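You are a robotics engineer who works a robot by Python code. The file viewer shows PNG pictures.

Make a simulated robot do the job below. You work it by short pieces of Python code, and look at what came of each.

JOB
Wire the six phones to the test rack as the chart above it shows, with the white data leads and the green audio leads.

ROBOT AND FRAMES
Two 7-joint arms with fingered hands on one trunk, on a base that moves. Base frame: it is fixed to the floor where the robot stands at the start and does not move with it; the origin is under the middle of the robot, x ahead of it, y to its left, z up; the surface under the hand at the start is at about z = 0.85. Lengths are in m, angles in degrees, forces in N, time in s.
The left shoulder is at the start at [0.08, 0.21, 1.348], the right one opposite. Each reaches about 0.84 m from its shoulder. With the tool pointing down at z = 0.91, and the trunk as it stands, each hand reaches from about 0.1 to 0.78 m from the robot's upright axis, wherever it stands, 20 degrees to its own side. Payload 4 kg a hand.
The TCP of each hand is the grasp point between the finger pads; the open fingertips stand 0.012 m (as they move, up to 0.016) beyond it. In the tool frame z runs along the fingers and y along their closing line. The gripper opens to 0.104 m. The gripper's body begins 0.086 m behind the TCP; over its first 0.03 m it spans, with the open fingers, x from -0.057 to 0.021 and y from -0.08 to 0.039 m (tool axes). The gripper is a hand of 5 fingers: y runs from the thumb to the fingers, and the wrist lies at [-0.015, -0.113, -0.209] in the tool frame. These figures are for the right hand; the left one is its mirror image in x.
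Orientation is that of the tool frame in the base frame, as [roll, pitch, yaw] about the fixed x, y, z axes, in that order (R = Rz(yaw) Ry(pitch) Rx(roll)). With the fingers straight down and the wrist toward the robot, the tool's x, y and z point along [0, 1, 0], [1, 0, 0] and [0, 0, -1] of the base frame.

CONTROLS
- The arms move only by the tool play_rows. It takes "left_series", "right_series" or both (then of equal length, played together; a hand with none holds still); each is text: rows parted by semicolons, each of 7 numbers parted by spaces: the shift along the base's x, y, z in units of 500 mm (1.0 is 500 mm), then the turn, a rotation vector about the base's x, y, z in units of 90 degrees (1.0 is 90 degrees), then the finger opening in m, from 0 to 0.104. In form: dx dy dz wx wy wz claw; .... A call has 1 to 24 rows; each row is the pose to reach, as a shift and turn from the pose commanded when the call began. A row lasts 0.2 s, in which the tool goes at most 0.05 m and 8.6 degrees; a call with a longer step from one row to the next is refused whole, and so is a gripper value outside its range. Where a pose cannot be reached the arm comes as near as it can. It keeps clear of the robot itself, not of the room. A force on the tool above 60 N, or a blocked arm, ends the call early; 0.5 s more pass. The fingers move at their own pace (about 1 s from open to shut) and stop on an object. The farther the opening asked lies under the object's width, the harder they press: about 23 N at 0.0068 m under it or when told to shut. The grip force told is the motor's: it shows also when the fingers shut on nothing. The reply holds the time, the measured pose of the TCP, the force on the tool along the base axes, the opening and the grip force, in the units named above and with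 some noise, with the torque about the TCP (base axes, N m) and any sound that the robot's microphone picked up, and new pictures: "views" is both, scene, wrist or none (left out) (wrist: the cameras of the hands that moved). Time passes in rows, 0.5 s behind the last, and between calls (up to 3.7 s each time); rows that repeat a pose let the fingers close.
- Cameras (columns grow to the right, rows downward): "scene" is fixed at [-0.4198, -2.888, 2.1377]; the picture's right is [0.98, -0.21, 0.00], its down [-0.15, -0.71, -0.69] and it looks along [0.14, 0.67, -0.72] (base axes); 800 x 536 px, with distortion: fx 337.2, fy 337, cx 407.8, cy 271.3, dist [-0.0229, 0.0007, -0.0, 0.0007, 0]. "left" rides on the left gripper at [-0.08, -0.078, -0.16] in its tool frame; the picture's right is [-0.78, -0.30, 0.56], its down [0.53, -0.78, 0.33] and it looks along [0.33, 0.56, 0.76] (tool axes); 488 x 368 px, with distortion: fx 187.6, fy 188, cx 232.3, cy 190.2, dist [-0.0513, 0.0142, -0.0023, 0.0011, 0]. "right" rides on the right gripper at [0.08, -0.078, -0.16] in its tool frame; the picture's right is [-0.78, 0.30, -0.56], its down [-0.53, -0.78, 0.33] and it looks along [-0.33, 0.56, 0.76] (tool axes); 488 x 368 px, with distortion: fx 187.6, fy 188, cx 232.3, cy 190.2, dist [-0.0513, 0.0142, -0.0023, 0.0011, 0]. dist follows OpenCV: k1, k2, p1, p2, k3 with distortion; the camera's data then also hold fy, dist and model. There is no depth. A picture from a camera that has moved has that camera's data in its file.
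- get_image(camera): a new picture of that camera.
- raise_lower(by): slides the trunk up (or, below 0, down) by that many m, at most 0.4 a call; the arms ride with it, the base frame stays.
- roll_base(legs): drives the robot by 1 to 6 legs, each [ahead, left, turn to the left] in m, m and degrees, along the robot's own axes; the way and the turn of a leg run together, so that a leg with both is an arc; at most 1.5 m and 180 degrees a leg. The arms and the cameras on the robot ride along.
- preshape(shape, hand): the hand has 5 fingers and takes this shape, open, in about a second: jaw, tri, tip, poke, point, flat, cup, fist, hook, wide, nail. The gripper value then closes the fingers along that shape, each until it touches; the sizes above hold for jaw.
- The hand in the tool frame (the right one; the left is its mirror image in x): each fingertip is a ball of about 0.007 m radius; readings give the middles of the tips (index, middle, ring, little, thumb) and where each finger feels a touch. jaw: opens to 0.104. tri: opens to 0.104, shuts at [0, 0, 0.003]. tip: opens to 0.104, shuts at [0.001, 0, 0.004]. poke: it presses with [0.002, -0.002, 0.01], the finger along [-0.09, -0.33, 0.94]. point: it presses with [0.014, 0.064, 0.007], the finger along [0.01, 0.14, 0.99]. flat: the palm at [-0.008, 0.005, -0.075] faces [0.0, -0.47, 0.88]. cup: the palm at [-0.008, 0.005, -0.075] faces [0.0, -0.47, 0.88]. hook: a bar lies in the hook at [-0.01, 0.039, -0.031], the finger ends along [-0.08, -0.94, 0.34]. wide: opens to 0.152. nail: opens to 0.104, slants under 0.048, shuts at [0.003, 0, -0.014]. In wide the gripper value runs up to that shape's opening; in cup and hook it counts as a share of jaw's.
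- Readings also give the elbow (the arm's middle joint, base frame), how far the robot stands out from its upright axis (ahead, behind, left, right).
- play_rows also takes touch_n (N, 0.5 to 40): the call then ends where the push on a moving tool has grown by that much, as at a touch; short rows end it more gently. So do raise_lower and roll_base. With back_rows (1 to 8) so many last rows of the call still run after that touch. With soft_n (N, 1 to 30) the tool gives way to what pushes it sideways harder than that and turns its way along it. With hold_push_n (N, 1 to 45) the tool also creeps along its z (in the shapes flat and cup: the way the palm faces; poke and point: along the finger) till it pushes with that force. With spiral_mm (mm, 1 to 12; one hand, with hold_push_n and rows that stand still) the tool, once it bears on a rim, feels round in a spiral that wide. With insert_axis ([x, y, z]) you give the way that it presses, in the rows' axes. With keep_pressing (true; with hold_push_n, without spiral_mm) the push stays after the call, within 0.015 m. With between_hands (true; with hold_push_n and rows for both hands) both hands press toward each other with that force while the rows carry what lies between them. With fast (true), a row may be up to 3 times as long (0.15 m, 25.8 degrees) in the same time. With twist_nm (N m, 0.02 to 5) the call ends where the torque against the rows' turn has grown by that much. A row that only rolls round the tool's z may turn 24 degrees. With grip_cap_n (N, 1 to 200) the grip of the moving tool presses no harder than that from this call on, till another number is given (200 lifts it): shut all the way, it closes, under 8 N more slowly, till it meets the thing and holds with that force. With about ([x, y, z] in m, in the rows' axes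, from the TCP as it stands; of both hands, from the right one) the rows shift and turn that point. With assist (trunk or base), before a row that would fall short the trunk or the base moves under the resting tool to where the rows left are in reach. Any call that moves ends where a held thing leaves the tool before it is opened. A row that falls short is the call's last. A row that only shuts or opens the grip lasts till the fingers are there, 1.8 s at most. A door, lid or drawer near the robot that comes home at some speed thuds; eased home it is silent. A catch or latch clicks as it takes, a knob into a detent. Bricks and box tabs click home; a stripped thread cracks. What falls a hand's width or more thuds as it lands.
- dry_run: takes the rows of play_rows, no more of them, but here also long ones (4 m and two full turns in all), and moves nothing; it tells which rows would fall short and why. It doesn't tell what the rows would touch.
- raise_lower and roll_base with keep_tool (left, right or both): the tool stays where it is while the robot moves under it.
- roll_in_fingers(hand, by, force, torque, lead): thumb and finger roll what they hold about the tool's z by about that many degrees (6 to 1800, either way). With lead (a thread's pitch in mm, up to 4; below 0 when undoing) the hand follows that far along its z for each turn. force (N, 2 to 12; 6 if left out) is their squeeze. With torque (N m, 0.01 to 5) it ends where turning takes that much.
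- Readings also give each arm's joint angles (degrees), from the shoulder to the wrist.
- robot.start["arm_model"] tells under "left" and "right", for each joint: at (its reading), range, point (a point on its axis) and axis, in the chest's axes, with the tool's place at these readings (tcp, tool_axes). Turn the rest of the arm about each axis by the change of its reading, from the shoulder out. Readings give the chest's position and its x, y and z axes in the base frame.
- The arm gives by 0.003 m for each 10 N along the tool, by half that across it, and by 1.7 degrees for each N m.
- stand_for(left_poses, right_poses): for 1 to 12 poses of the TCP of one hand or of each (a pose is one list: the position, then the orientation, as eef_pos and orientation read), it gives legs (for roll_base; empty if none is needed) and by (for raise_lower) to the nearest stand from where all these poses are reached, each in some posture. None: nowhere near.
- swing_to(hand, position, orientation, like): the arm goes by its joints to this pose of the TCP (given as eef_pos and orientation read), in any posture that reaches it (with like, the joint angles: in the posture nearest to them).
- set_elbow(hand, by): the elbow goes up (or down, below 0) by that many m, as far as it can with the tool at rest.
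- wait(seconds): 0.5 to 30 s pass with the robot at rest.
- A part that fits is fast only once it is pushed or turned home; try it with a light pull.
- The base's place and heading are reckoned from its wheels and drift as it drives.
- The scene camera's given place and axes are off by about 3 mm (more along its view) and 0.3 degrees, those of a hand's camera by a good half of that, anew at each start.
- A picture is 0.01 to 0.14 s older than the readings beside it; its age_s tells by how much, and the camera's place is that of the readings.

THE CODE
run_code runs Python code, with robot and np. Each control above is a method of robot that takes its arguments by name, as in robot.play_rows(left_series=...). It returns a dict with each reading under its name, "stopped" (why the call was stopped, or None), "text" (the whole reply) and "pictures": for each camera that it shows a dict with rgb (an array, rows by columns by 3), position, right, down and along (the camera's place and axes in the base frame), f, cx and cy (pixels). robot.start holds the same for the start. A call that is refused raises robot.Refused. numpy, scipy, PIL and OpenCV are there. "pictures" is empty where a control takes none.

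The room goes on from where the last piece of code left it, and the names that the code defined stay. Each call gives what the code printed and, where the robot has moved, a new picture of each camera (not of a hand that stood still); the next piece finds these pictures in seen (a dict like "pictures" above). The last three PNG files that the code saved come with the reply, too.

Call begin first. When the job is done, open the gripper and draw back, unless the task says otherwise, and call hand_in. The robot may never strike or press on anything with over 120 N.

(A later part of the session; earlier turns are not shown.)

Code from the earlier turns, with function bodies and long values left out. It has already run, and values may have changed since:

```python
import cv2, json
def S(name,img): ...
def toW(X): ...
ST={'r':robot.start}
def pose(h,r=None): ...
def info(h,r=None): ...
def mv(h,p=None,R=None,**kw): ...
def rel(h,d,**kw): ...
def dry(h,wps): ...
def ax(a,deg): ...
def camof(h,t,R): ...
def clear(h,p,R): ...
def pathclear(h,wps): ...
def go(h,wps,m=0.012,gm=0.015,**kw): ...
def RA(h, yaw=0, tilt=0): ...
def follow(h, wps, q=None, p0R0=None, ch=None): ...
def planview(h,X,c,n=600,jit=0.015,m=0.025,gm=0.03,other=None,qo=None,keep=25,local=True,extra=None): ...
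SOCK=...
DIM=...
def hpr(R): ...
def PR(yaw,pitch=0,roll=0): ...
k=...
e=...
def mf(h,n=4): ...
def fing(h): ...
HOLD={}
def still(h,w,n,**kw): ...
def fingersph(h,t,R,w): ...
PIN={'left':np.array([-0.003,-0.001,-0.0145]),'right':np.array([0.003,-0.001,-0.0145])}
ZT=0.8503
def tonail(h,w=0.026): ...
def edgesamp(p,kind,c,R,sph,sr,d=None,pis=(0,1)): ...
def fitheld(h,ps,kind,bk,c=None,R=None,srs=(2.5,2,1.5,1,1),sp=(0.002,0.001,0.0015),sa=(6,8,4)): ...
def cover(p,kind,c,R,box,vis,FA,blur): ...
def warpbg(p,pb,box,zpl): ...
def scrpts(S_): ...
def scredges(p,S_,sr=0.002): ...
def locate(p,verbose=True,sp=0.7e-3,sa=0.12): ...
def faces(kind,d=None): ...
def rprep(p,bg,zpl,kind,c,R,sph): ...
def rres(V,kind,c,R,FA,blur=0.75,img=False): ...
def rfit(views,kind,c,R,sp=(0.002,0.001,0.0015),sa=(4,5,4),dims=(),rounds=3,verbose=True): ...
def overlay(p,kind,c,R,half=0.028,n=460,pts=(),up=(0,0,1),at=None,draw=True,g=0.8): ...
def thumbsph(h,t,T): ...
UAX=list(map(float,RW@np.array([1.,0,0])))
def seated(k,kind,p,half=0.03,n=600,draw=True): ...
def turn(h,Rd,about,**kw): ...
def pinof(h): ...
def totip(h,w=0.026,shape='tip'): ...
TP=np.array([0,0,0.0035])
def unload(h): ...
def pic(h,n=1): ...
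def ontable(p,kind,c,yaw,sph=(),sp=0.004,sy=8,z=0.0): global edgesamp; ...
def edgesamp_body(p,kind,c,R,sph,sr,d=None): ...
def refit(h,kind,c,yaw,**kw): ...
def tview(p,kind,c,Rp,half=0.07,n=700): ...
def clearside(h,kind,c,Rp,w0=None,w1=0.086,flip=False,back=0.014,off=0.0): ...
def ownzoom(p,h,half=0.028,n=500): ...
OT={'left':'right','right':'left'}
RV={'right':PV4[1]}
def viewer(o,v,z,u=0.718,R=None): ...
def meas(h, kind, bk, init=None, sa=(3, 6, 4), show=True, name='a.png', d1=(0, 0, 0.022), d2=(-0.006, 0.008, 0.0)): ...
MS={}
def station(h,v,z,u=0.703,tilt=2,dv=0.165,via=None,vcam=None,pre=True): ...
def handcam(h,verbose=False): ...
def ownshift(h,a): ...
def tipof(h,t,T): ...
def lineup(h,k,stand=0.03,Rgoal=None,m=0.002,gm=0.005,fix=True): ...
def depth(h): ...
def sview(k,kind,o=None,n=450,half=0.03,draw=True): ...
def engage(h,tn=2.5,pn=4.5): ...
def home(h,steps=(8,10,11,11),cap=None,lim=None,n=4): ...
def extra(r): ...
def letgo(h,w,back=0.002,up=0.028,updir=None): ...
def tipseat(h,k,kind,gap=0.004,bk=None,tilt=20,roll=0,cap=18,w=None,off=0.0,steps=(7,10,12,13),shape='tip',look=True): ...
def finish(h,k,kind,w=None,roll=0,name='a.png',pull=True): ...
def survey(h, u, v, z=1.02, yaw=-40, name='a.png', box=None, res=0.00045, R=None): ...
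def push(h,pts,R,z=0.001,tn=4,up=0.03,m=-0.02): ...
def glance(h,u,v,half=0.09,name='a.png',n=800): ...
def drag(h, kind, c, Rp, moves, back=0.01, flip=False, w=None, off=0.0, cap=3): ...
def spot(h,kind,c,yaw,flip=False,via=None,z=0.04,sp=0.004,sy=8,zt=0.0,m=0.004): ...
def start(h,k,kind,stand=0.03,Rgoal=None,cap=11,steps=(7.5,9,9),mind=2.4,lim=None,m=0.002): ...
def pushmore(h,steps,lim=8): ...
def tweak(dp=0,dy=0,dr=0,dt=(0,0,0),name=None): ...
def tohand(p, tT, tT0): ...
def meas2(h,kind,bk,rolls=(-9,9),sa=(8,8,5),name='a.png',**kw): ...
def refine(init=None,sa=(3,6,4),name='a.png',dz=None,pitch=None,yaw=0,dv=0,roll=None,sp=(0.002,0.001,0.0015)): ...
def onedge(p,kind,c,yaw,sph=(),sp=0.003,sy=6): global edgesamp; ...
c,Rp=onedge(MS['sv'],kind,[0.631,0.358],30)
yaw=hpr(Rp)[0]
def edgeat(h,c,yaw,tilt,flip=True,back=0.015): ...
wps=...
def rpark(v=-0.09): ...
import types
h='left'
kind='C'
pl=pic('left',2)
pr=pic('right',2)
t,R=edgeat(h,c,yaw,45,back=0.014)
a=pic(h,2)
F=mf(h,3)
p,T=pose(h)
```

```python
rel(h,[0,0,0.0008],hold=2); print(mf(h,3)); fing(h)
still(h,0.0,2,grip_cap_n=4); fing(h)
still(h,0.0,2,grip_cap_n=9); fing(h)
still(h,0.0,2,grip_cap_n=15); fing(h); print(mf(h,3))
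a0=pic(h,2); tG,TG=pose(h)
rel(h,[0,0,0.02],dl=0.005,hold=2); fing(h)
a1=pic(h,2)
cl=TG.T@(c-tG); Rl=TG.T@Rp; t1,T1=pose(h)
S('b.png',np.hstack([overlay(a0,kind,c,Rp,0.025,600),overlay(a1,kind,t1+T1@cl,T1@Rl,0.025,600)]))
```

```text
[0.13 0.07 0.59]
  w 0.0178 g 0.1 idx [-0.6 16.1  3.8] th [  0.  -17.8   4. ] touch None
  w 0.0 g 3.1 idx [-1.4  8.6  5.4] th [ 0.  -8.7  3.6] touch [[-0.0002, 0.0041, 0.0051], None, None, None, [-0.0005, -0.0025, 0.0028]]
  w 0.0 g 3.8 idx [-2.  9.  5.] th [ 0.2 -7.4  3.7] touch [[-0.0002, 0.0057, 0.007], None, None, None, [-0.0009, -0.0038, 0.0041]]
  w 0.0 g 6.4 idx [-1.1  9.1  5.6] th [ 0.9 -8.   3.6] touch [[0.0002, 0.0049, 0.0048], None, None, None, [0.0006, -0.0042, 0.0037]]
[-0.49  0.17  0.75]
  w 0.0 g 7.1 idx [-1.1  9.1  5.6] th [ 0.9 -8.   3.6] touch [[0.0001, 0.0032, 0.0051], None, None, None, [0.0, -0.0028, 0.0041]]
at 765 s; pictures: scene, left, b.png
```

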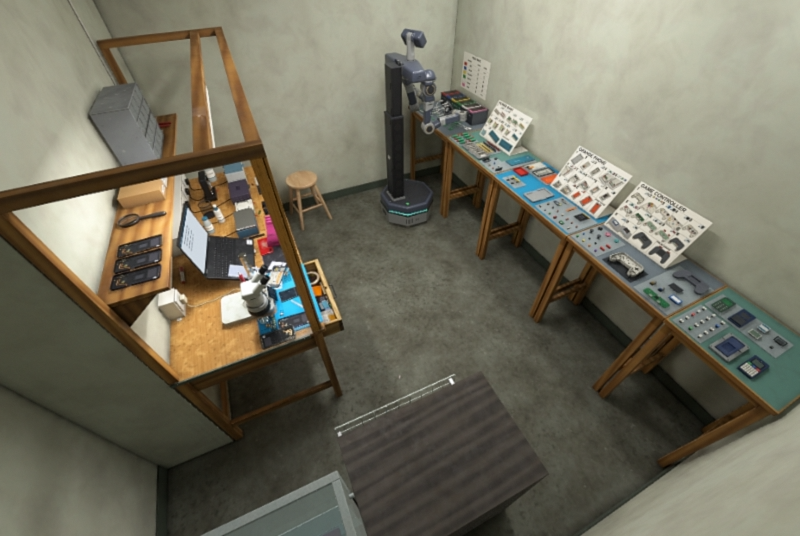

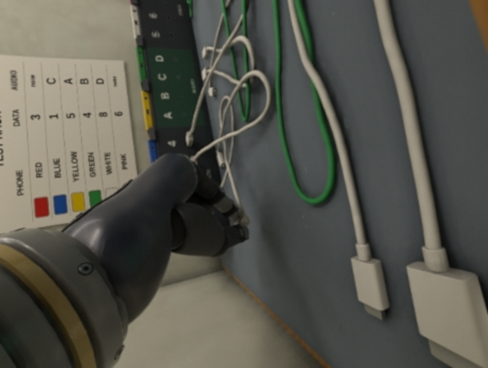

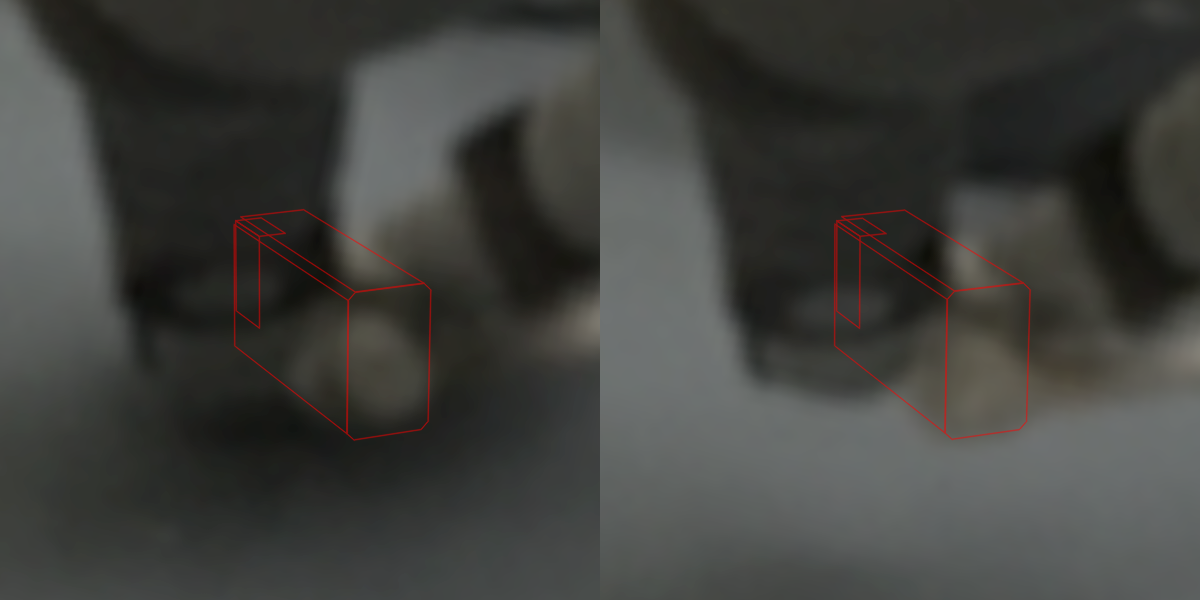

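```python
HOLD[h]=(kind,cl,Rl)
R0=PR(yaw).T@R     # hand orientation with the plug heading 0, still on edge
P=np.array([0.685,0.21,0.965])
go(h,[(np.array([0.63,0.33,0.92])-R@TP,R),(P-R0@TP,R0)],m=0.004,gm=0.01,dl=0.02,da=5,chunk=8,hold=1); fing(h); info(h)
p,Rr=viewer('right',0.04,0.965,u=0.715)
print(pathclear('right',[(p+[-0.03,-0.06,0.02],Rr),(p,Rr)]))
```

```text
w 0.0 g 7.4 idx [-1.1  9.1  5.6] th [ 0.9 -8.   3.6] touch [[-0.0001, 0.0042, 0.005], None, None, None, [-0.0002, -0.003, 0.0041]]
left p [0.6811 0.2078 0.9676] x [ 0.71 -0.    0.71] z [ 0.71 -0.01 -0.71] F [ 0.8  0.1 -0.7] T [-0.   -0.02 -0.01] w 0.0 g 7.4 
   q [2.9, 27.8, 46.4, 92.5, 38.8, -109.9, -136.4] elb [0.386 0.1   0.999] stop None
((np.float64(0.013), np.int64(12), 'rack'), np.float64(0.008))
at 768 s; pictures: scene, left
```

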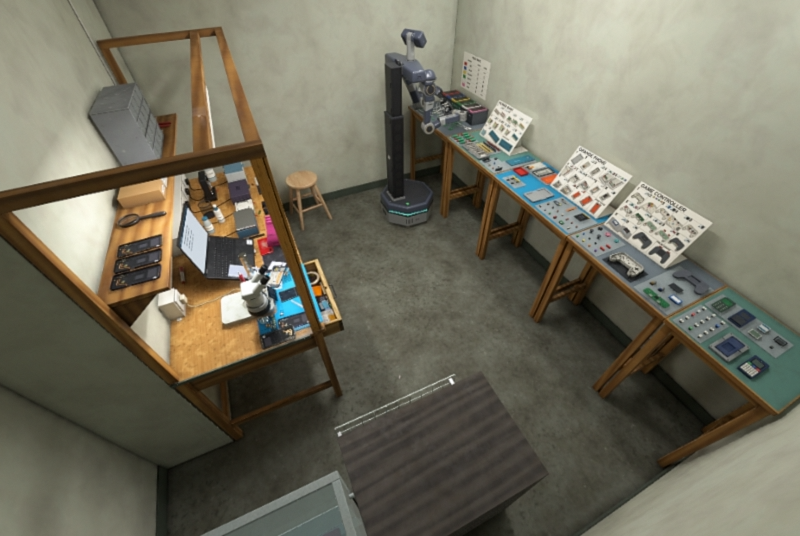

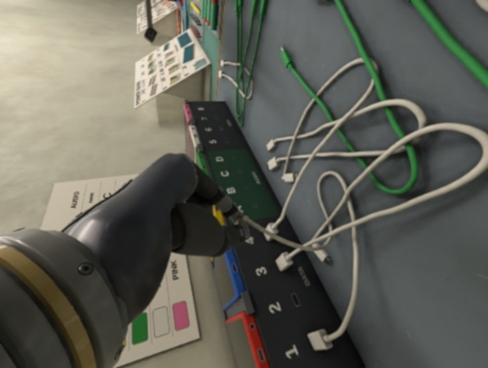

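```python
for v_,z_,u_ in [(0.04,0.955,0.715),(0.03,0.965,0.715),(0.02,0.965,0.715),(0.03,0.95,0.715),(0.04,0.945,0.715)]:
    p,Rr=viewer('right',v_,z_,u=u_); print(v_,z_,pathclear('right',[(p+[-0.0,-0.06,0.0],Rr),(p,Rr)]))
p,Rr=viewer('right',0.03,0.955,u=0.715)
go('right',[(p+[-0.0,-0.06,0.0],Rr),(p,Rr)],m=0.008,gm=0.008,chunk=8,hold=2); info('right')
b=locate(pic('right',3)); a,t1,T1=handcam(h,True)
S('a.png',np.hstack([overlay(b,kind,t1+T1@cl,T1@Rl,0.03,600,draw=d,g=1.0) for d in (False,True)]))
```

```text
0.04 0.955 ((np.float64(0.013), np.int64(12), 'rack'), np.float64(0.017))
0.03 0.965 ((np.float64(0.013), np.int64(12), 'rack'), np.float64(0.013))
0.02 0.965 ((np.float64(0.013), np.int64(12), 'rack'), np.float64(0.019))
0.03 0.95 ((np.float64(0.013), np.int64(12), 'rack'), np.float64(0.024))
0.04 0.945 ((np.float64(0.013), np.int64(12), 'rack'), np.float64(0.025))
right p [0.6151 0.1924 0.9723] x [0.99 0.13 0.05] z [-0.14  0.83  0.54] F [-0.9 -0.1 -0.1] T [ 0.01 -0.04 -0.01] w 0.0301 g 0.0 
   q [-32.8, 38.1, -8.0, 35.2, 99.7, -60.2, 70.2] elb [ 0.395 -0.225  1.024] stop None
locate right 2 0 shift [-0.38  0.09 -0.42] rot [0.04 0.1  0.06] med 0.38
locate left 0 0 shift [0. 0. 0.] rot [0. 0. 0.] med None
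at 772 s; pictures: scene, right, a.png
```

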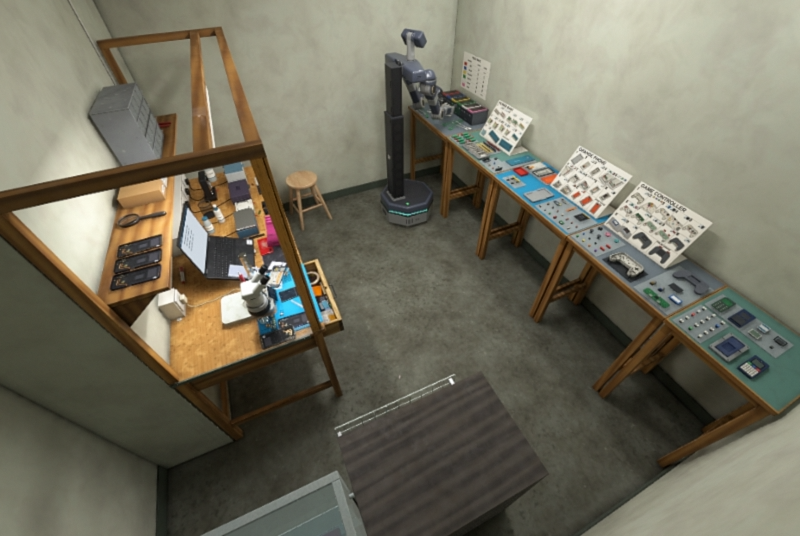

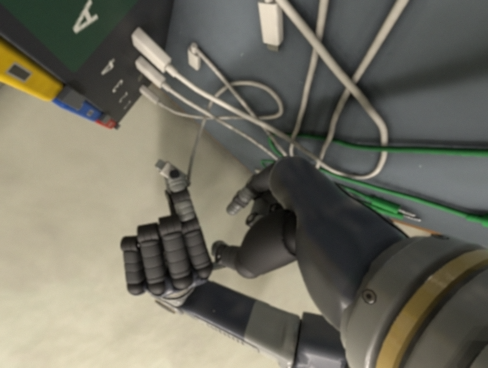

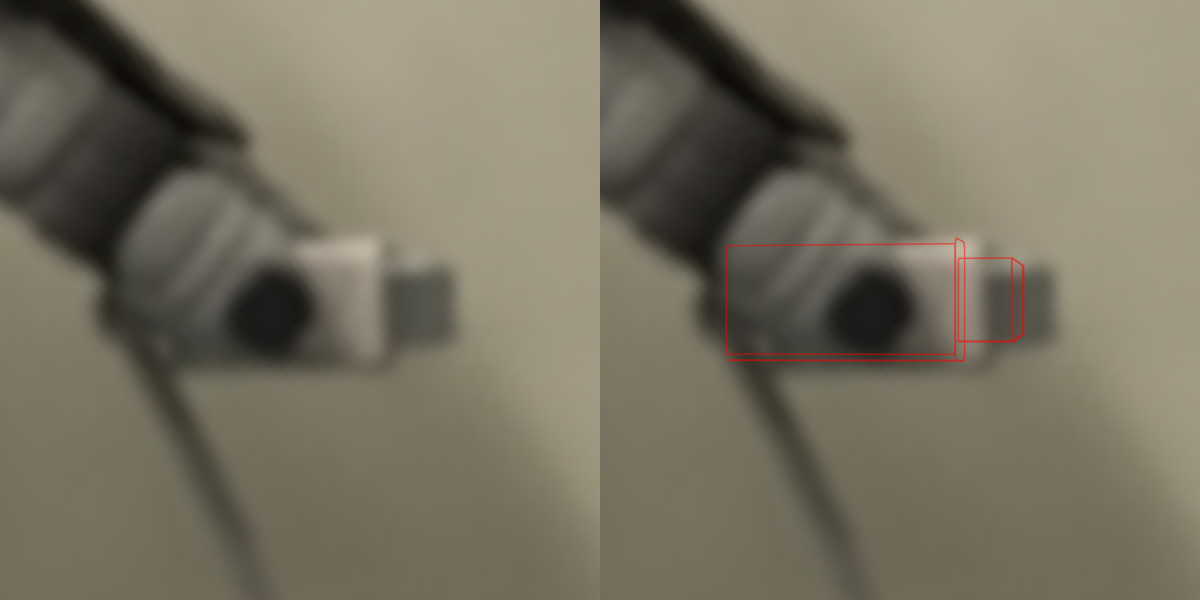

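```python
def pinchof(h): 
    t,T=pose(h); return t+T@(PIN[h] if ST['r'][h+'_shape']=='nail' else TP)
def meas3(h,kind,rolls=(0,-25,-50),axis=(1,0,0),d1=(0,0,0.024),**kw):
    o=OT[h]; d1=np.array(d1,float); P=pinchof(h); T00=pose(h)[1]; pl=T00.T@(P-pose(h)[0])
    rel(h,d1,dl=0.012,hold=1); b1=pic(o,3); rel(h,-d1,dl=0.012,hold=2); sides=[]; cur=0
    for g in rolls:
        if g!=cur:
            wps=[(P-ax(axis,x)@T00@pl,ax(axis,x)@T00) for x in np.linspace(cur,g,int(abs(g-cur)/5)+2)[1:]]
            go(h,wps,m=0.003,gm=0.004,hold=2,chunk=8); cur=g
        a,t,T=handcam(h); sides.append((pic(o,3),(t,T),fingersph(h,t,T,0)))
    b=locate(sides[0][0]); tT=sides[0][1]; V=[]
    for p,x,_ in sides:
        q=dict(b); q['rgb']=p['rgb']; V.append(tohand(q,x,tT))
    bb=dict(b); bb['rgb']=b1['rgb']
    MS['m']=dict(h=h,kind=kind,V=V,b1=bb,tT=tT,sph=sides[0][2],a=a)
    return refine3(**kw)
def refine3(init=None,sp=(0.003,0.0015,0.0015),sa=(6,6,6),name='a.png',n=400,fit=True):
    M=MS['m']; h,kind=M['h'],M['kind']; t,T=M['tT']
    c,R=init if init is not None else (t+T@HOLD[h][1],T@HOLD[h][2])
    if fit: c,R=rfit([(p,M['b1'],None,M['sph']) for p in M['V']],kind,c,R,sp=sp,sa=sa)
    HOLD[h]=(kind,T.T@(c-t),T.T@R); M['fit']=(c,R)
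    print('  rel. to pinch (mm)',(R.T@(c-t-T@TP)*1000).round(1))
    ims=[]
    for p in M['V']:
        up=np.cross(R[:,0],p['position']-c); up*=np.sign(up@[0,0,1.]+1e-9)
        ims.append([overlay(p,kind,c,R,0.017,n,draw=dr,g=1.0,at=c,up=up) for dr in (False,True)])
    S(name,np.hstack([np.vstack(x) for x in ims])); return c,R
import inspect
HOLD[h]=(kind,cl+Rl[:,0]*0.0028,Rl)
c_,R_=meas3(h,kind); info(h); fing(h)
```

```text
locate right 2 0 shift [-0.4  -0.14 -0.53] rot [-0.01  0.08  0.03] med 0.14
C tip [703.8 205.8 961.1] hpr [-8.1 -2.3 98.1] sd [0.14 0.12 0.21 0.99 0.69 0.45] noise [6.7, 10.5, 13.6] {}
  rel. to pinch (mm) [14.4 -2.8  1.5]
left p [0.6817 0.21   0.967 ] x [0.71 0.54 0.45] z [ 0.71 -0.54 -0.46] F [0.3 0.6 0. ] T [ 0.01  0.02 -0.02] w 0.0 g 6.7 
   q [24.9, 28.3, 36.8, 59.6, 76.7, -111.5, -122.4] elb [0.378 0.15  0.998] stop None
  w 0.0 g 6.7 idx [-1.1  9.1  5.6] th [ 0.9 -8.   3.6] touch [[-0.0001, 0.0038, 0.0054], None, None, None, [0.0001, -0.0037, 0.004]]
at 777 s; pictures: scene, left, a.png
```

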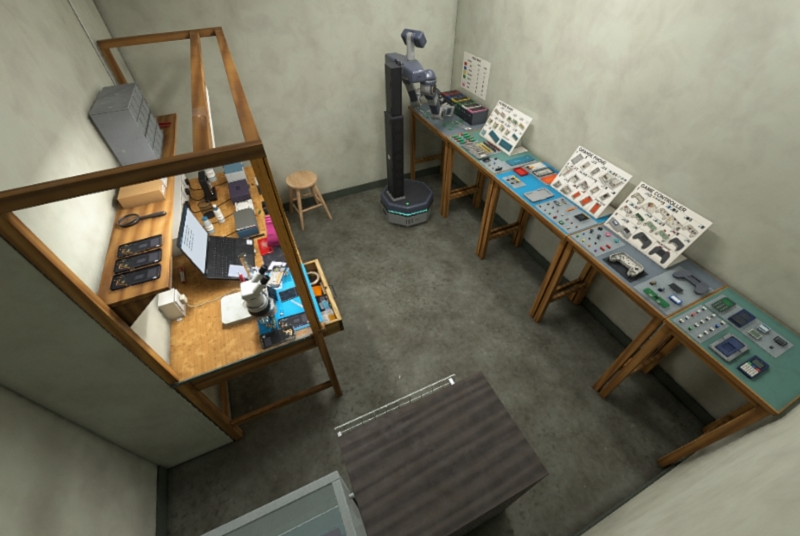

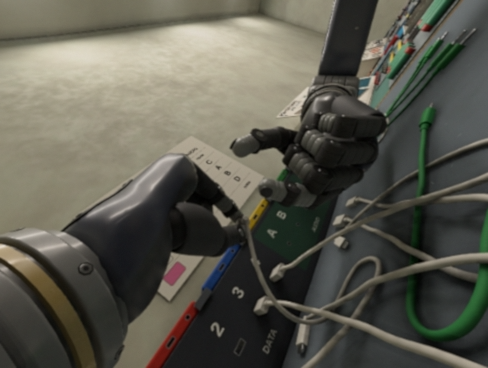

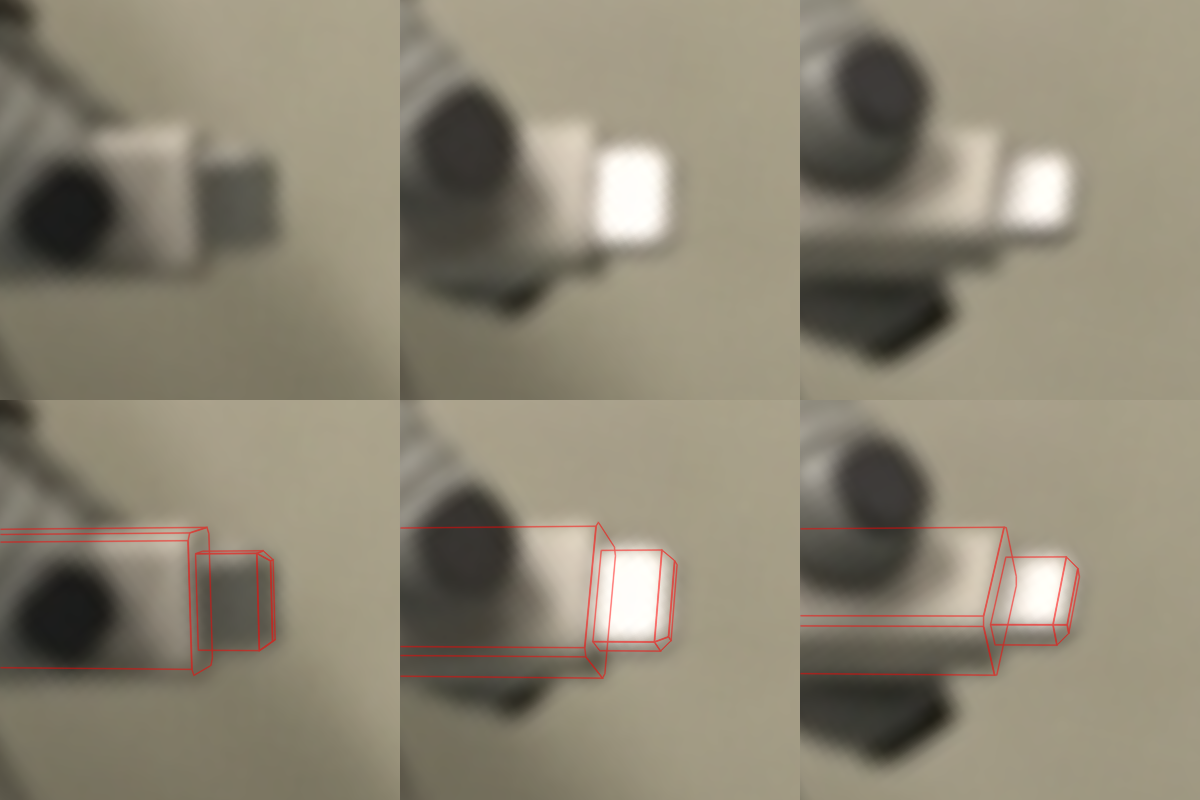

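```python
M=MS['m']
def wide(c,R,idx=(1,2),half=0.024,n=600):
    ims=[]
    for i in idx:
        p=M['V'][i]; up=np.cross(R[:,0],p['position']-c); up*=np.sign(up@[0,0,1.]+1e-9)
        ims.append(np.vstack([overlay(p,kind,c,R,half,n,draw=dr,g=0.75,at=c-R[:,0]*0.011,up=up)[n//5:-n//5] for dr in (False,True)]))
    return np.hstack(ims)
S('a.png',wide(c_,R_,(0,1,2),n=520))
```

```text
at 777 s; pictures: a.png
```

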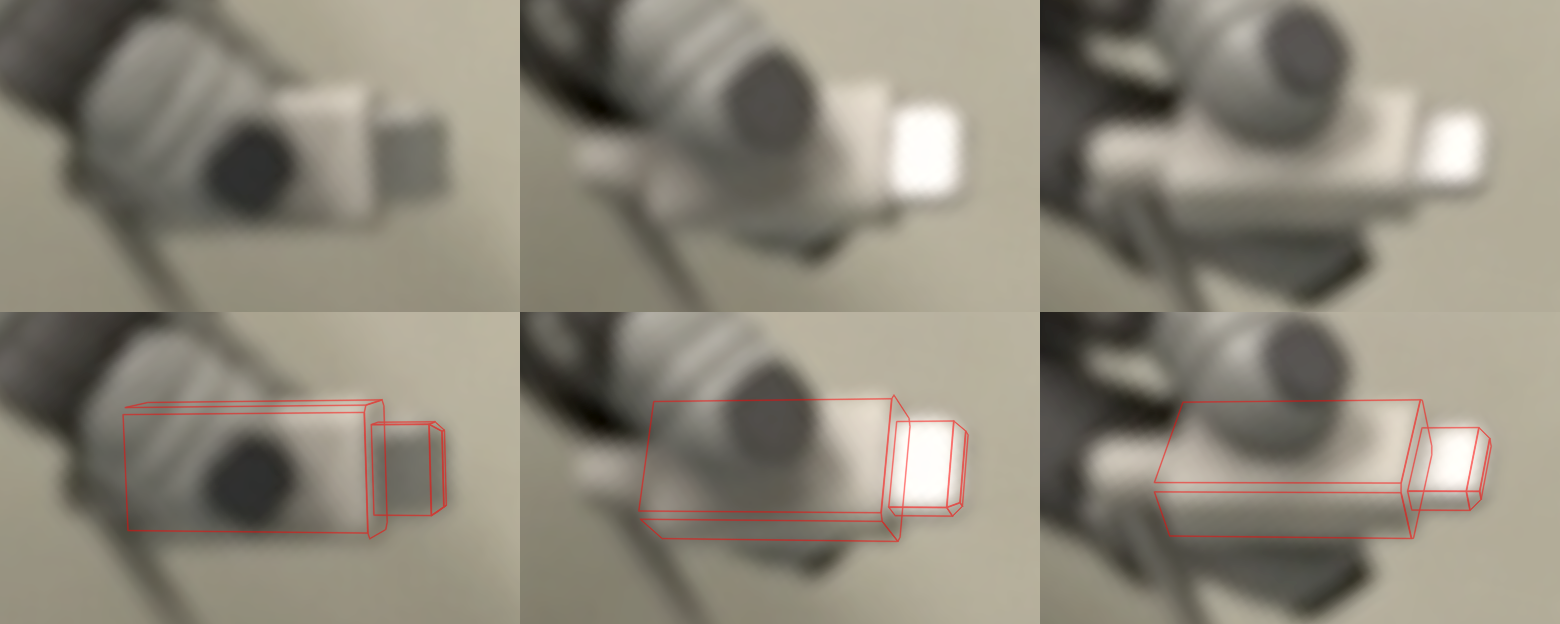

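```python
piv=c_+R_[:,0]*0.003; R2=PR(-7.5,-1.0,98.1); c2=piv-R2[:,0]*0.003
t,T=M['tT']; HOLD[h]=(kind,T.T@(c2-t),T.T@R2@ax([1,0,0],180))
P=pinchof(h); 
go(h,[(P-ax([1,0,0],x)@R0@TP,ax([1,0,0],x)@R0) for x in (-40,-30,-20,-10,0)],m=0.003,gm=0.004,chunk=8)
p0,_=pose('right'); go('right',[(p0+[-0.0,-0.10,0.0],None),([0.56,-0.14,1.04],None)],gm=0.0,chunk=6,m=0.005)
k='Dblue'; _,cl,Rl=HOLD[h]; Tg=PR(0.1)@Rl.T; tipl=cl+Rl[:,0]*DIM[kind]['l']
tg=SOCK[k]-[0.04,0,0]-Tg@tipl
print(Tg.round(2),tg,clear(h,tg+[0.046,0,0],Tg))
wps=[(P-ax([1,0,0],x)@R0@TP,ax([1,0,0],x)@R0) for x in (20,40,60)]+[(tg,Tg)]
print(pathclear(h,wps),dry(h,wps),follow(h,wps))
```

```text
Traceback (most recent call last):
  File "code106", line 6, in <module>
    p0,_=pose('right'); go('right',[(p0+[-0.0,-0.10,0.0],None),([0.56,-0.14,1.04],None)],gm=0.0,chunk=6,m=0.005)
                        ~~^^^^^^^^^^^^^^^^^^^^^^^^^^^^^^^^^^^^^^^^^^^^^^^^^^^^^^^^^^^^^^^^^^^^^^^^^^^^^^^^^^^^^^
  File "code10", line 34, in go
    if c[0]<m or g<gm: raise Abort(f'clearance {c} handgap {g}')
                       ^^^^^^^^^^^^^^^^^^^^^^^^^^^^^^^^^^^^^^^^^
Abort: clearance (np.float64(-0.02), np.int64(12), 'sign') handgap 0.026
at 780 s; pictures: scene, left
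```

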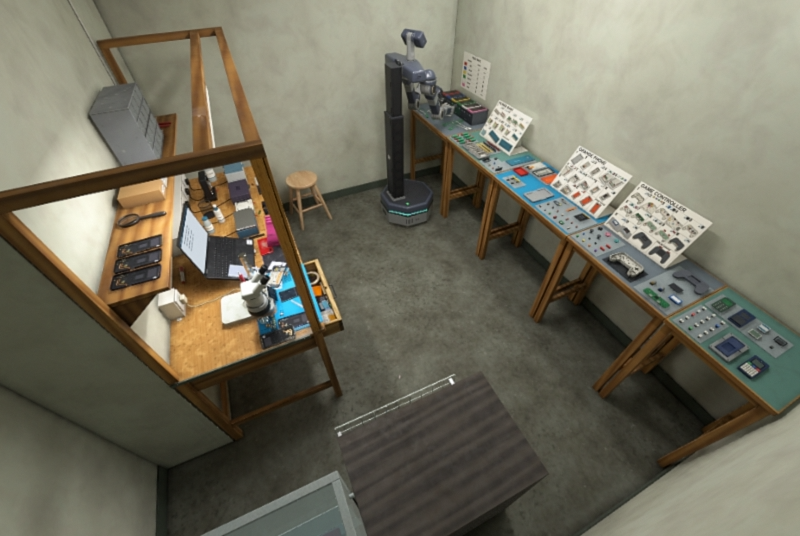

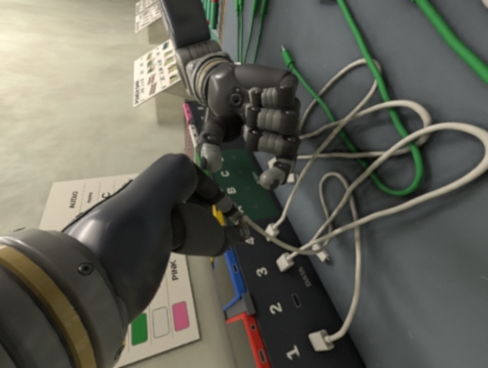

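```python
p0,_=pose('right'); go('right',[(p0+[-0.0,-0.10,0.0],None),([0.54,-0.12,1.04],None)],gm=0.0,chunk=6,m=0.005)
k='Dblue'; _,cl,Rl=HOLD[h]; Tg=PR(0.1)@Rl.T; tipl=cl+Rl[:,0]*DIM[kind]['l']
tg=SOCK[k]-[0.04,0,0]-Tg@tipl
print(Tg.round(2),tg,clear(h,tg+[0.046,0,0],Tg))
wps=[(P-ax([1,0,0],x)@R0@TP,ax([1,0,0],x)@R0) for x in (20,40,60)]+[(tg,Tg)]
print(pathclear(h,wps),dry(h,wps),follow(h,wps))
```

```text
[[ 0.69  0.13  0.71]
 [-0.7  -0.15  0.7 ]
 [ 0.19 -0.98 -0.01]] [0.7055 0.223  0.9635] (np.float64(0.001), np.int64(0), 'rack')
((np.float64(0.047), np.int64(0), 'rack'), np.float64(0.137)) every row is in reach
left fingertips at the last pose, as now bent (base frame): [[0.645, 0.373, 0.954], [0.616, 0.316, 0.967], [0.626, 0.302, 0.973], [0.632, 0.292, 0.976], [0.644, 0.373, 0.971]] (array([   1.6286,    6.9355,   -6.4418,  100.2327,  -34.5944,  -66.8339, -122.0725]), np.float64(13.895875885388662))
at 782 s; pictures: scene, right
```

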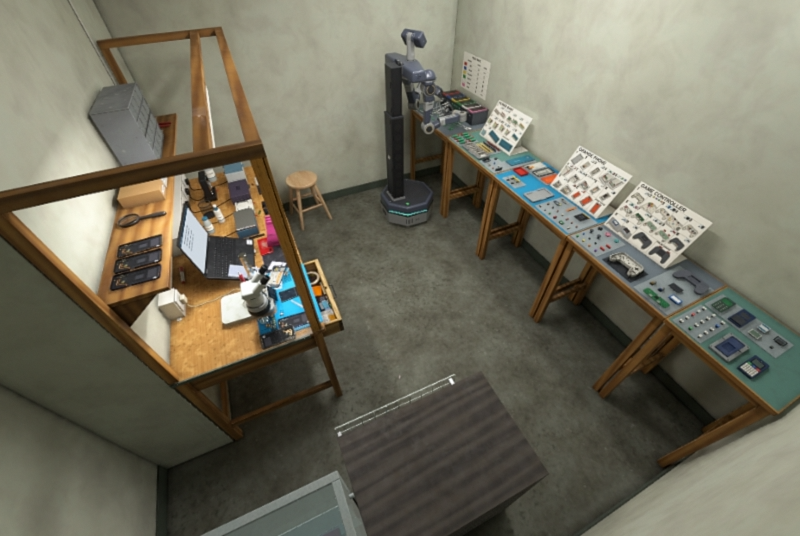

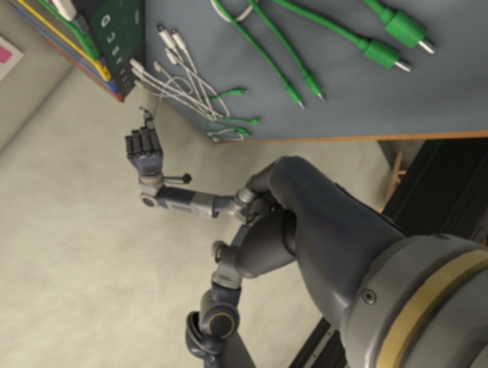

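```python
go(h,wps,m=0.004,gm=0.01,dl=0.015,da=5,chunk=8,hold=2); info(h); fing(h)
a,t1,T1=handcam(h,True); tp,Rr=tipof(h,t1,T1); print((tp-SOCK[k])*1000,hpr(Rr))
S('a.png',np.hstack([overlay(a,kind,t1+T1@cl,T1@Rl,0.04,600,draw=d,g=0.7,pts=[SOCK[k]] if d else []) for d in (False,True)]))
```

```text
left p [0.7063 0.2231 0.9623] x [ 0.69 -0.7   0.19] z [ 0.71  0.7  -0.01] F [-0.6 -0.5 -0.2] T [-0.06  0.01 -0.03] w 0.0 g 6.4 
   q [2.1, 6.9, -7.3, 100.4, -34.9, -67.0, -122.0] elb [0.271 0.113 0.973] stop None
  w 0.0 g 6.4 idx [-1.7  8.1  4. ] th [ 0.9 -8.   3.6] touch [[0.0002, 0.0045, 0.0051], None, None, None, [-0.0001, -0.0022, 0.0046]]
locate left 1 0 shift [ 0.16 -0.24  0.03] rot [-0.02 -0.04  0.01] med 0.07
[-39.1589  -0.025   -0.766 ] [-0.1 -0.   0.2]
at 788 s; pictures: scene, left, a.png
```

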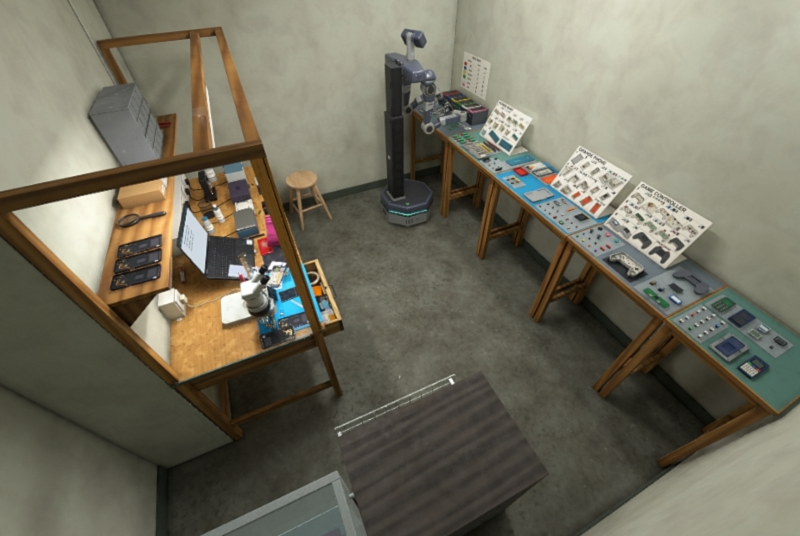

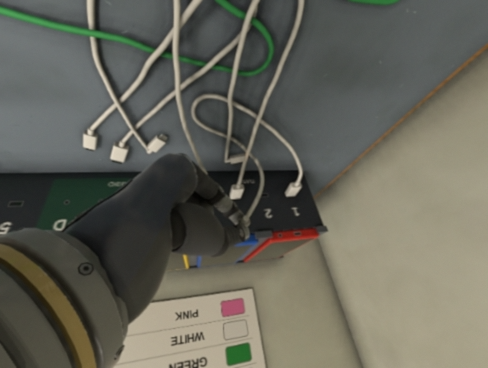

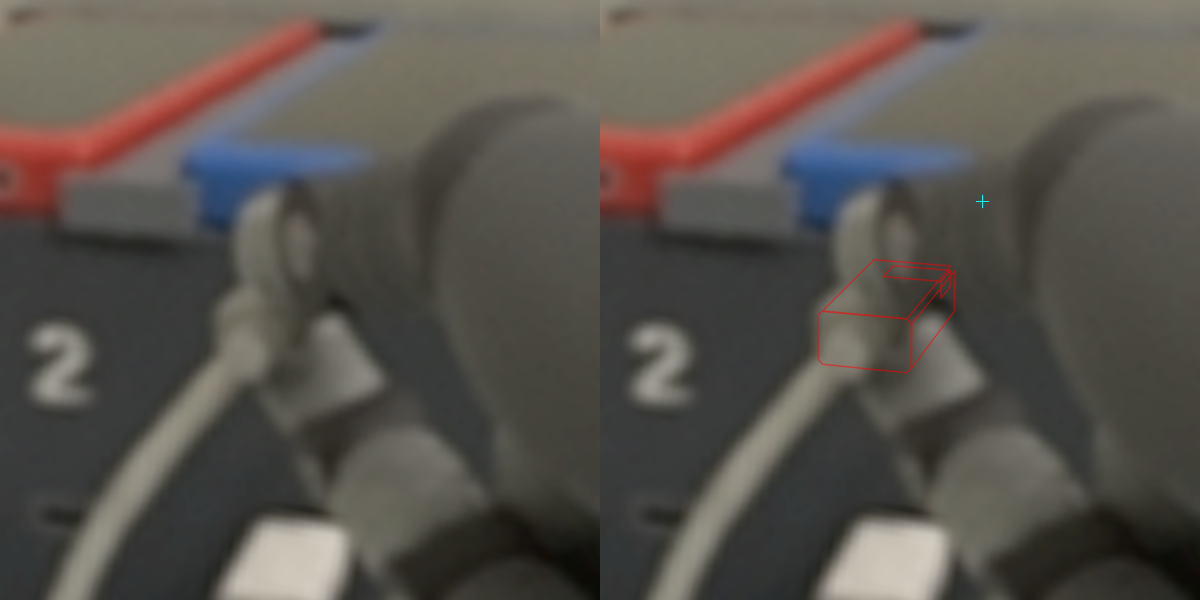

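```python
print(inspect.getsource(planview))
X=np.array([SOCK[k],SOCK[k]+[-0.03,0,0],SOCK[k]+[0,0.02,0],SOCK[k]+[0,-0.03,0]])
res=planview('right',X,[0.77,0.06,1.07],n=3000,jit=0.025,keep=30)
for s,p,Rv,q in res[:8]: print(round(s,2),p.round(3),camof('right',p,Rv)[0].round(3),Rv[:,2].round(2),q.round(0))
```

```text
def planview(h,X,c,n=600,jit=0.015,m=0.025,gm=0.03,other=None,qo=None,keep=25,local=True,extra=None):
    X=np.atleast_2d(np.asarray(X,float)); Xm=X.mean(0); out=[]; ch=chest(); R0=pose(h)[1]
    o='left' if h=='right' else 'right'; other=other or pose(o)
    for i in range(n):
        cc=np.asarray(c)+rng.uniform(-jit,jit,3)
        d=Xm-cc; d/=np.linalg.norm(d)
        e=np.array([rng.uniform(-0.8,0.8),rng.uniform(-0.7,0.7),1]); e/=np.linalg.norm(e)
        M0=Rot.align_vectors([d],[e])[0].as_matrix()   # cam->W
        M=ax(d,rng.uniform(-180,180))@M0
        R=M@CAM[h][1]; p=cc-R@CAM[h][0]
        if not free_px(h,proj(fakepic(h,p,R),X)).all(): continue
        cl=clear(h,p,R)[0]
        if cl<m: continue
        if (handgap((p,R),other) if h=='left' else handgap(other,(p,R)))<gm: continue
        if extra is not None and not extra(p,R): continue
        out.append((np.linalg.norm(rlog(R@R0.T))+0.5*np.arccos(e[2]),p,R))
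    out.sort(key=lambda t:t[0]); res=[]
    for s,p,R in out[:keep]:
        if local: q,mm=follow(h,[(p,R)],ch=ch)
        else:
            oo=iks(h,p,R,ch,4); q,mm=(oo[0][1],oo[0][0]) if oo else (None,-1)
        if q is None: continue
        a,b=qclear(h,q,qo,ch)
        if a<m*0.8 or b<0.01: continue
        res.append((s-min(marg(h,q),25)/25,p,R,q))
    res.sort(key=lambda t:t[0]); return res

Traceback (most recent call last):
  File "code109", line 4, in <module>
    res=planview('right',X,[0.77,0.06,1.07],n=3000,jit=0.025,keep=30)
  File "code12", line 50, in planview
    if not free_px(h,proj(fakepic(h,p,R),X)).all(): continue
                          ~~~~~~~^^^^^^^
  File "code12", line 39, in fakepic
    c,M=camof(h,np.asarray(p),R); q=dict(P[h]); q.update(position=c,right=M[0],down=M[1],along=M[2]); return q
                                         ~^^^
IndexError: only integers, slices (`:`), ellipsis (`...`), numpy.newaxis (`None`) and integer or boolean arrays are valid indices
at 788 s; pictures: none, as the robot has not moved
```

```python
P={'left':pl,'right':pr}
import dis
used=set()
def gl(co):
    for i in dis.get_instructions(co):
        if i.opname=='LOAD_GLOBAL': used.add(i.argval)
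    for x in co.co_consts:
        if isinstance(x,types.CodeType): gl(x)
for k_,v_ in list(globals().items()):
    if isinstance(v_,types.FunctionType) and v_.__globals__ is globals(): gl(v_.__code__)
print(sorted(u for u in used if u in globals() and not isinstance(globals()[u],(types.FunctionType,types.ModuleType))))
res=planview('right',X,[0.77,0.06,1.07],n=3000,jit=0.025,keep=30)
for s,p,Rv,q in res[:8]: print(round(s,2),p.round(3),camof('right',p,Rv)[0].round(3),Rv[:,2].round(2),q.round(0))
```

```text
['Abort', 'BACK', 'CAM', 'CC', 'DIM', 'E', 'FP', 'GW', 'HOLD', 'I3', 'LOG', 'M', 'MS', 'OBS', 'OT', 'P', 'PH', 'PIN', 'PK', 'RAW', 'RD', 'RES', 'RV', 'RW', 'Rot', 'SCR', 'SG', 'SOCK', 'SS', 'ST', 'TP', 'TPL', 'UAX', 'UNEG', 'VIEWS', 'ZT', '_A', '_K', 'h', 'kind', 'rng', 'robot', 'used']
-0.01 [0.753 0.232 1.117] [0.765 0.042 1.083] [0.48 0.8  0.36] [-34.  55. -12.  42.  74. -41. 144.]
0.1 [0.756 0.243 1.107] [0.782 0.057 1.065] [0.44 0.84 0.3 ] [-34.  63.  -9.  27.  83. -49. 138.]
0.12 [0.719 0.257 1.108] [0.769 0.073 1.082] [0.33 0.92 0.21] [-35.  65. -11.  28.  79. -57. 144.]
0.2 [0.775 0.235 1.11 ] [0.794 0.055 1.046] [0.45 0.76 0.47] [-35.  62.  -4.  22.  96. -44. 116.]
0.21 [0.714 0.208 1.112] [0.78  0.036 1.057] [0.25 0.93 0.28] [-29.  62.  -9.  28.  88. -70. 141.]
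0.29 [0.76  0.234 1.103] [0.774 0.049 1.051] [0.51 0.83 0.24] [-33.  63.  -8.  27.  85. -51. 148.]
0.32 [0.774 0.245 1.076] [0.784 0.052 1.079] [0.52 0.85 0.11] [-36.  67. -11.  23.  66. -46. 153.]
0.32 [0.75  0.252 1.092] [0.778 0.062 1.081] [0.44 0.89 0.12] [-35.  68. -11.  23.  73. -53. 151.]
at 788 s; pictures: none, as the robot has not moved
```

```python
s,p,RV2,q=res[0]; RV['rtop']=RV2; print(RV2)
p0,R00=pose('right')
go('right',[(p0+[0.0,0.05,0.08],None),([0.66,0.08,1.15],RV2),(p,RV2)],m=0.01,gm=0.015,chunk=8,hold=2); info('right')
MS['k']=k
a,t1,T1=handcam(h,True); tp,Rr=tipof(h,t1,T1); e=SOCK[k]-[0.008,0,0]-tp
rel(h,e,dl=0.005,hold=2,touch_n=3)
a,t1,T1=handcam(h,True); tp,Rr=tipof(h,t1,T1); print((tp-SOCK[k])*1000,hpr(Rr))
b=locate(pic('right',3))
S('a.png',np.hstack([overlay(b,kind,t1+T1@cl,T1@Rl,0.025,600,draw=d,g=0.7,pts=[SOCK[k]] if d else [],at=SOCK[k]-[0.012,0,0]) for d in (False,True)]))
```

```text
[[ 0.8321 -0.2843  0.4762]
 [-0.2796  0.5265  0.8029]
 [-0.479  -0.8012  0.3586]]
Traceback (most recent call last):
  File "code111", line 4, in <module>
    go('right',[(p0+[0.0,0.05,0.08],None),([0.66,0.08,1.15],RV2),(p,RV2)],m=0.01,gm=0.015,chunk=8,hold=2); info('right')
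    ~~^^^^^^^^^^^^^^^^^^^^^^^^^^^^^^^^^^^^^^^^^^^^^^^^^^^^^^^^^^^^^^^^^^^^^^^^^^^^^^^^^^^^^^^^^^^^^^^^^^^
  File "code10", line 34, in go
    if c[0]<m or g<gm: raise Abort(f'clearance {c} handgap {g}')
                       ^^^^^^^^^^^^^^^^^^^^^^^^^^^^^^^^^^^^^^^^^
Abort: clearance (np.float64(0.012), np.int64(12), 'sign') handgap 0.006
at 788 s; pictures: none, as the robot has not moved
```

```python
for via in ([(p0+[0.0,0.02,0.08],None),([0.72,0.05,1.17],RV2)],[(p0+[0.0,0.02,0.08],None),([0.74,0.02,1.15],RV2)],[(p0+[0.02,0.02,0.08],None),([0.66,-0.02,1.15],RV2),([0.75,0.05,1.13],RV2)]):
    wps=via+[(p,RV2)]; print(pathclear('right',wps),dry('right',wps)[:60])
```

```text
((np.float64(0.008), np.int64(12), 'sign'), np.float64(0.035)) every row is in reach
right fingertips at the last pose, as 
((np.float64(0.008), np.int64(12), 'sign'), np.float64(0.035)) every row is in reach
right fingertips at the last pose, as 
((np.float64(0.005), np.int64(12), 'sign'), np.float64(0.035)) every row is in reach
right fingertips at the last pose, as
at 788 s; pictures: scene
```

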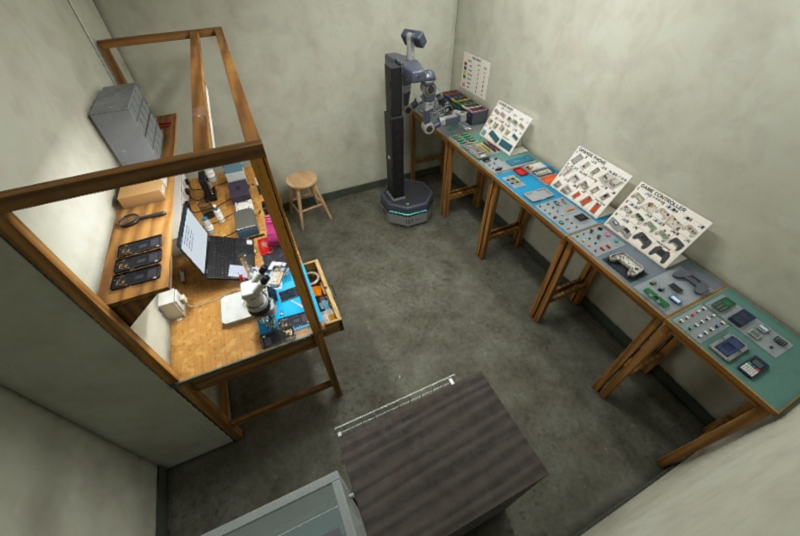

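```python
go('right',[(p0+[0.0,0.03,0.08],None),([0.72,0.05,1.17],RV2),(p,RV2)],m=0.005,gm=0.015,chunk=8,hold=2); info('right')
MS['k']=k
a,t1,T1=handcam(h,True); tp,Rr=tipof(h,t1,T1); e=SOCK[k]-[0.008,0,0]-tp
rel(h,e,dl=0.005,hold=2,touch_n=3)
a,t1,T1=handcam(h,True); tp,Rr=tipof(h,t1,T1); print((tp-SOCK[k])*1000,hpr(Rr))
b=locate(pic('right',3))
S('a.png',np.hstack([overlay(b,kind,t1+T1@cl,T1@Rl,0.025,600,draw=d,g=0.7,pts=[SOCK[k]] if d else [],at=SOCK[k]-[0.012,0,0]) for d in (False,True)]))
```

```text
right p [0.7529 0.233  1.1155] x [ 0.83 -0.29 -0.47] z [0.48 0.8  0.36] F [0.4 0.2 0.5] T [ 0.01  0.02 -0.02] w 0.0301 g 0.1 
   q [-34.8, 54.5, -8.4, 43.5, 70.1, -41.7, 144.3] elb [ 0.444 -0.184  1.083] stop None
locate left 1 0 shift [-0.03  0.02 -0.03] rot [ 0.01  0.   -0.  ] med 0.01
locate left 2 0 shift [-0.26 -0.55 -0.73] rot [ 0.07 -0.05  0.02] med 0.52
[-7.7172 -0.2575 -0.62  ] [-0.1 -0.1  0.2]
locate right 0 27 shift [ 0.72 -0.26 -0.23] rot [ 0.04  0.02 -0.02] med 0.17
at 795 s; pictures: scene, right, left, a.png
```

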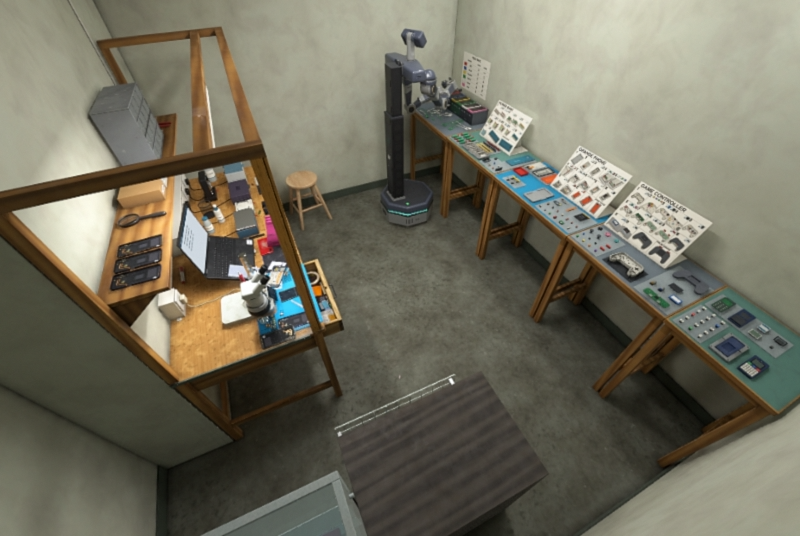

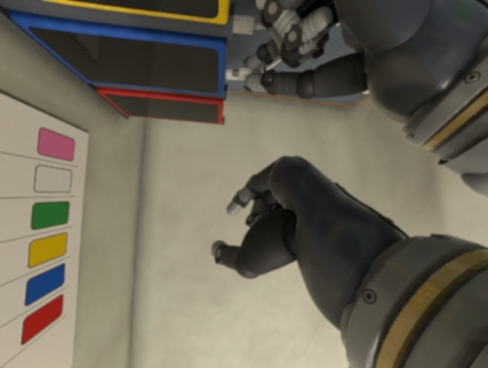

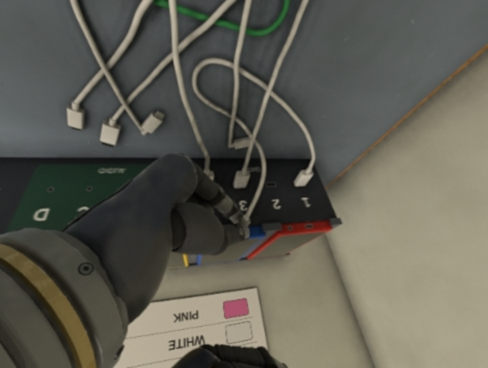

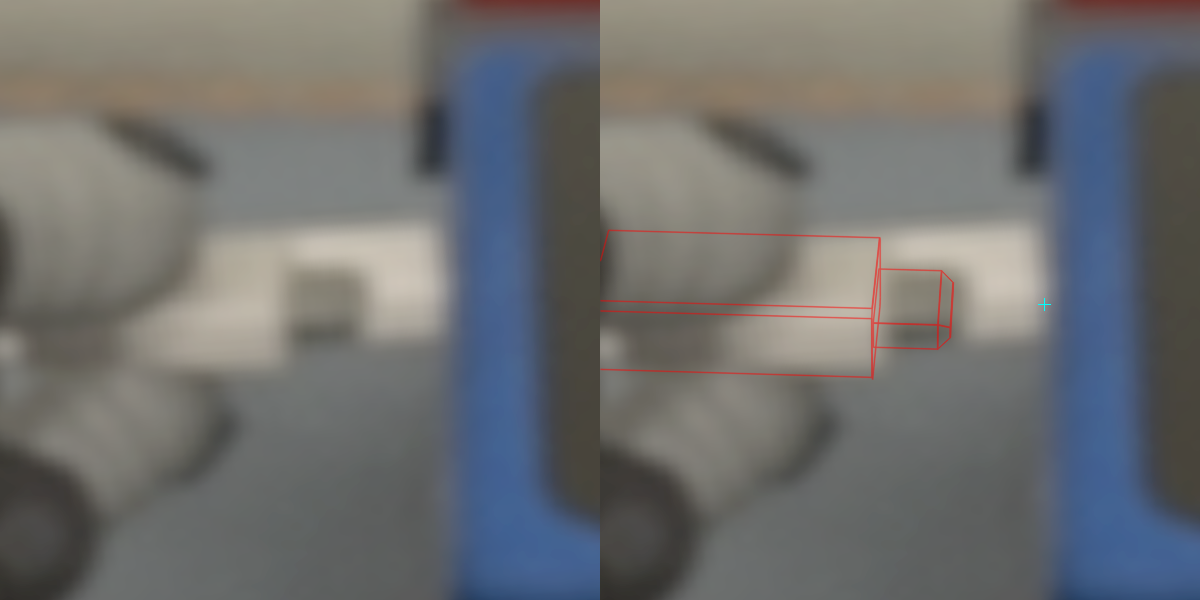

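```python
rel(h,[0.003,0.0001,0.0003],dl=0.002,hold=1)
r=rel(h,[0.011,0,0],dl=0.0008,touch_n=2.5,ok=True); print('touch',depth(h).round(1),extra(r))
r=still(h,0.0,6,hold_push_n=4,insert_axis=UAX); D=depth(h); print('push',D.round(1),toW(r[h+'_mean force']).round(1),extra(r)); fing(h)
b=locate(pic('right',3)); S('a.png',np.hstack([seated(k,kind,b,0.025,600,d) for d in (False,True)]))
```

```text
STOPPED stopped in row 10 (left hand): the force on the tool changed by as much as was asked; the commanded pose now lies on the row's line, as far along as the tool got
touch [ 1.2 -0.7  0. ] {}
push [ 1.7 -1.1  0.1] [-2.4  0.1 -1.4] {}
  w 0.0 g 14.7 idx [-0.9  8.1  5. ] th [ 0.9 -8.   3.6] touch [[-0.0002, 0.0041, 0.0047], None, None, None, [0.0002, -0.0036, 0.0041]]
locate right 0 28 shift [ 0.46 -0.31 -0.28] rot [ 0.04  0.05 -0.01] med 0.26
at 799 s; pictures: scene, left, a.png
```

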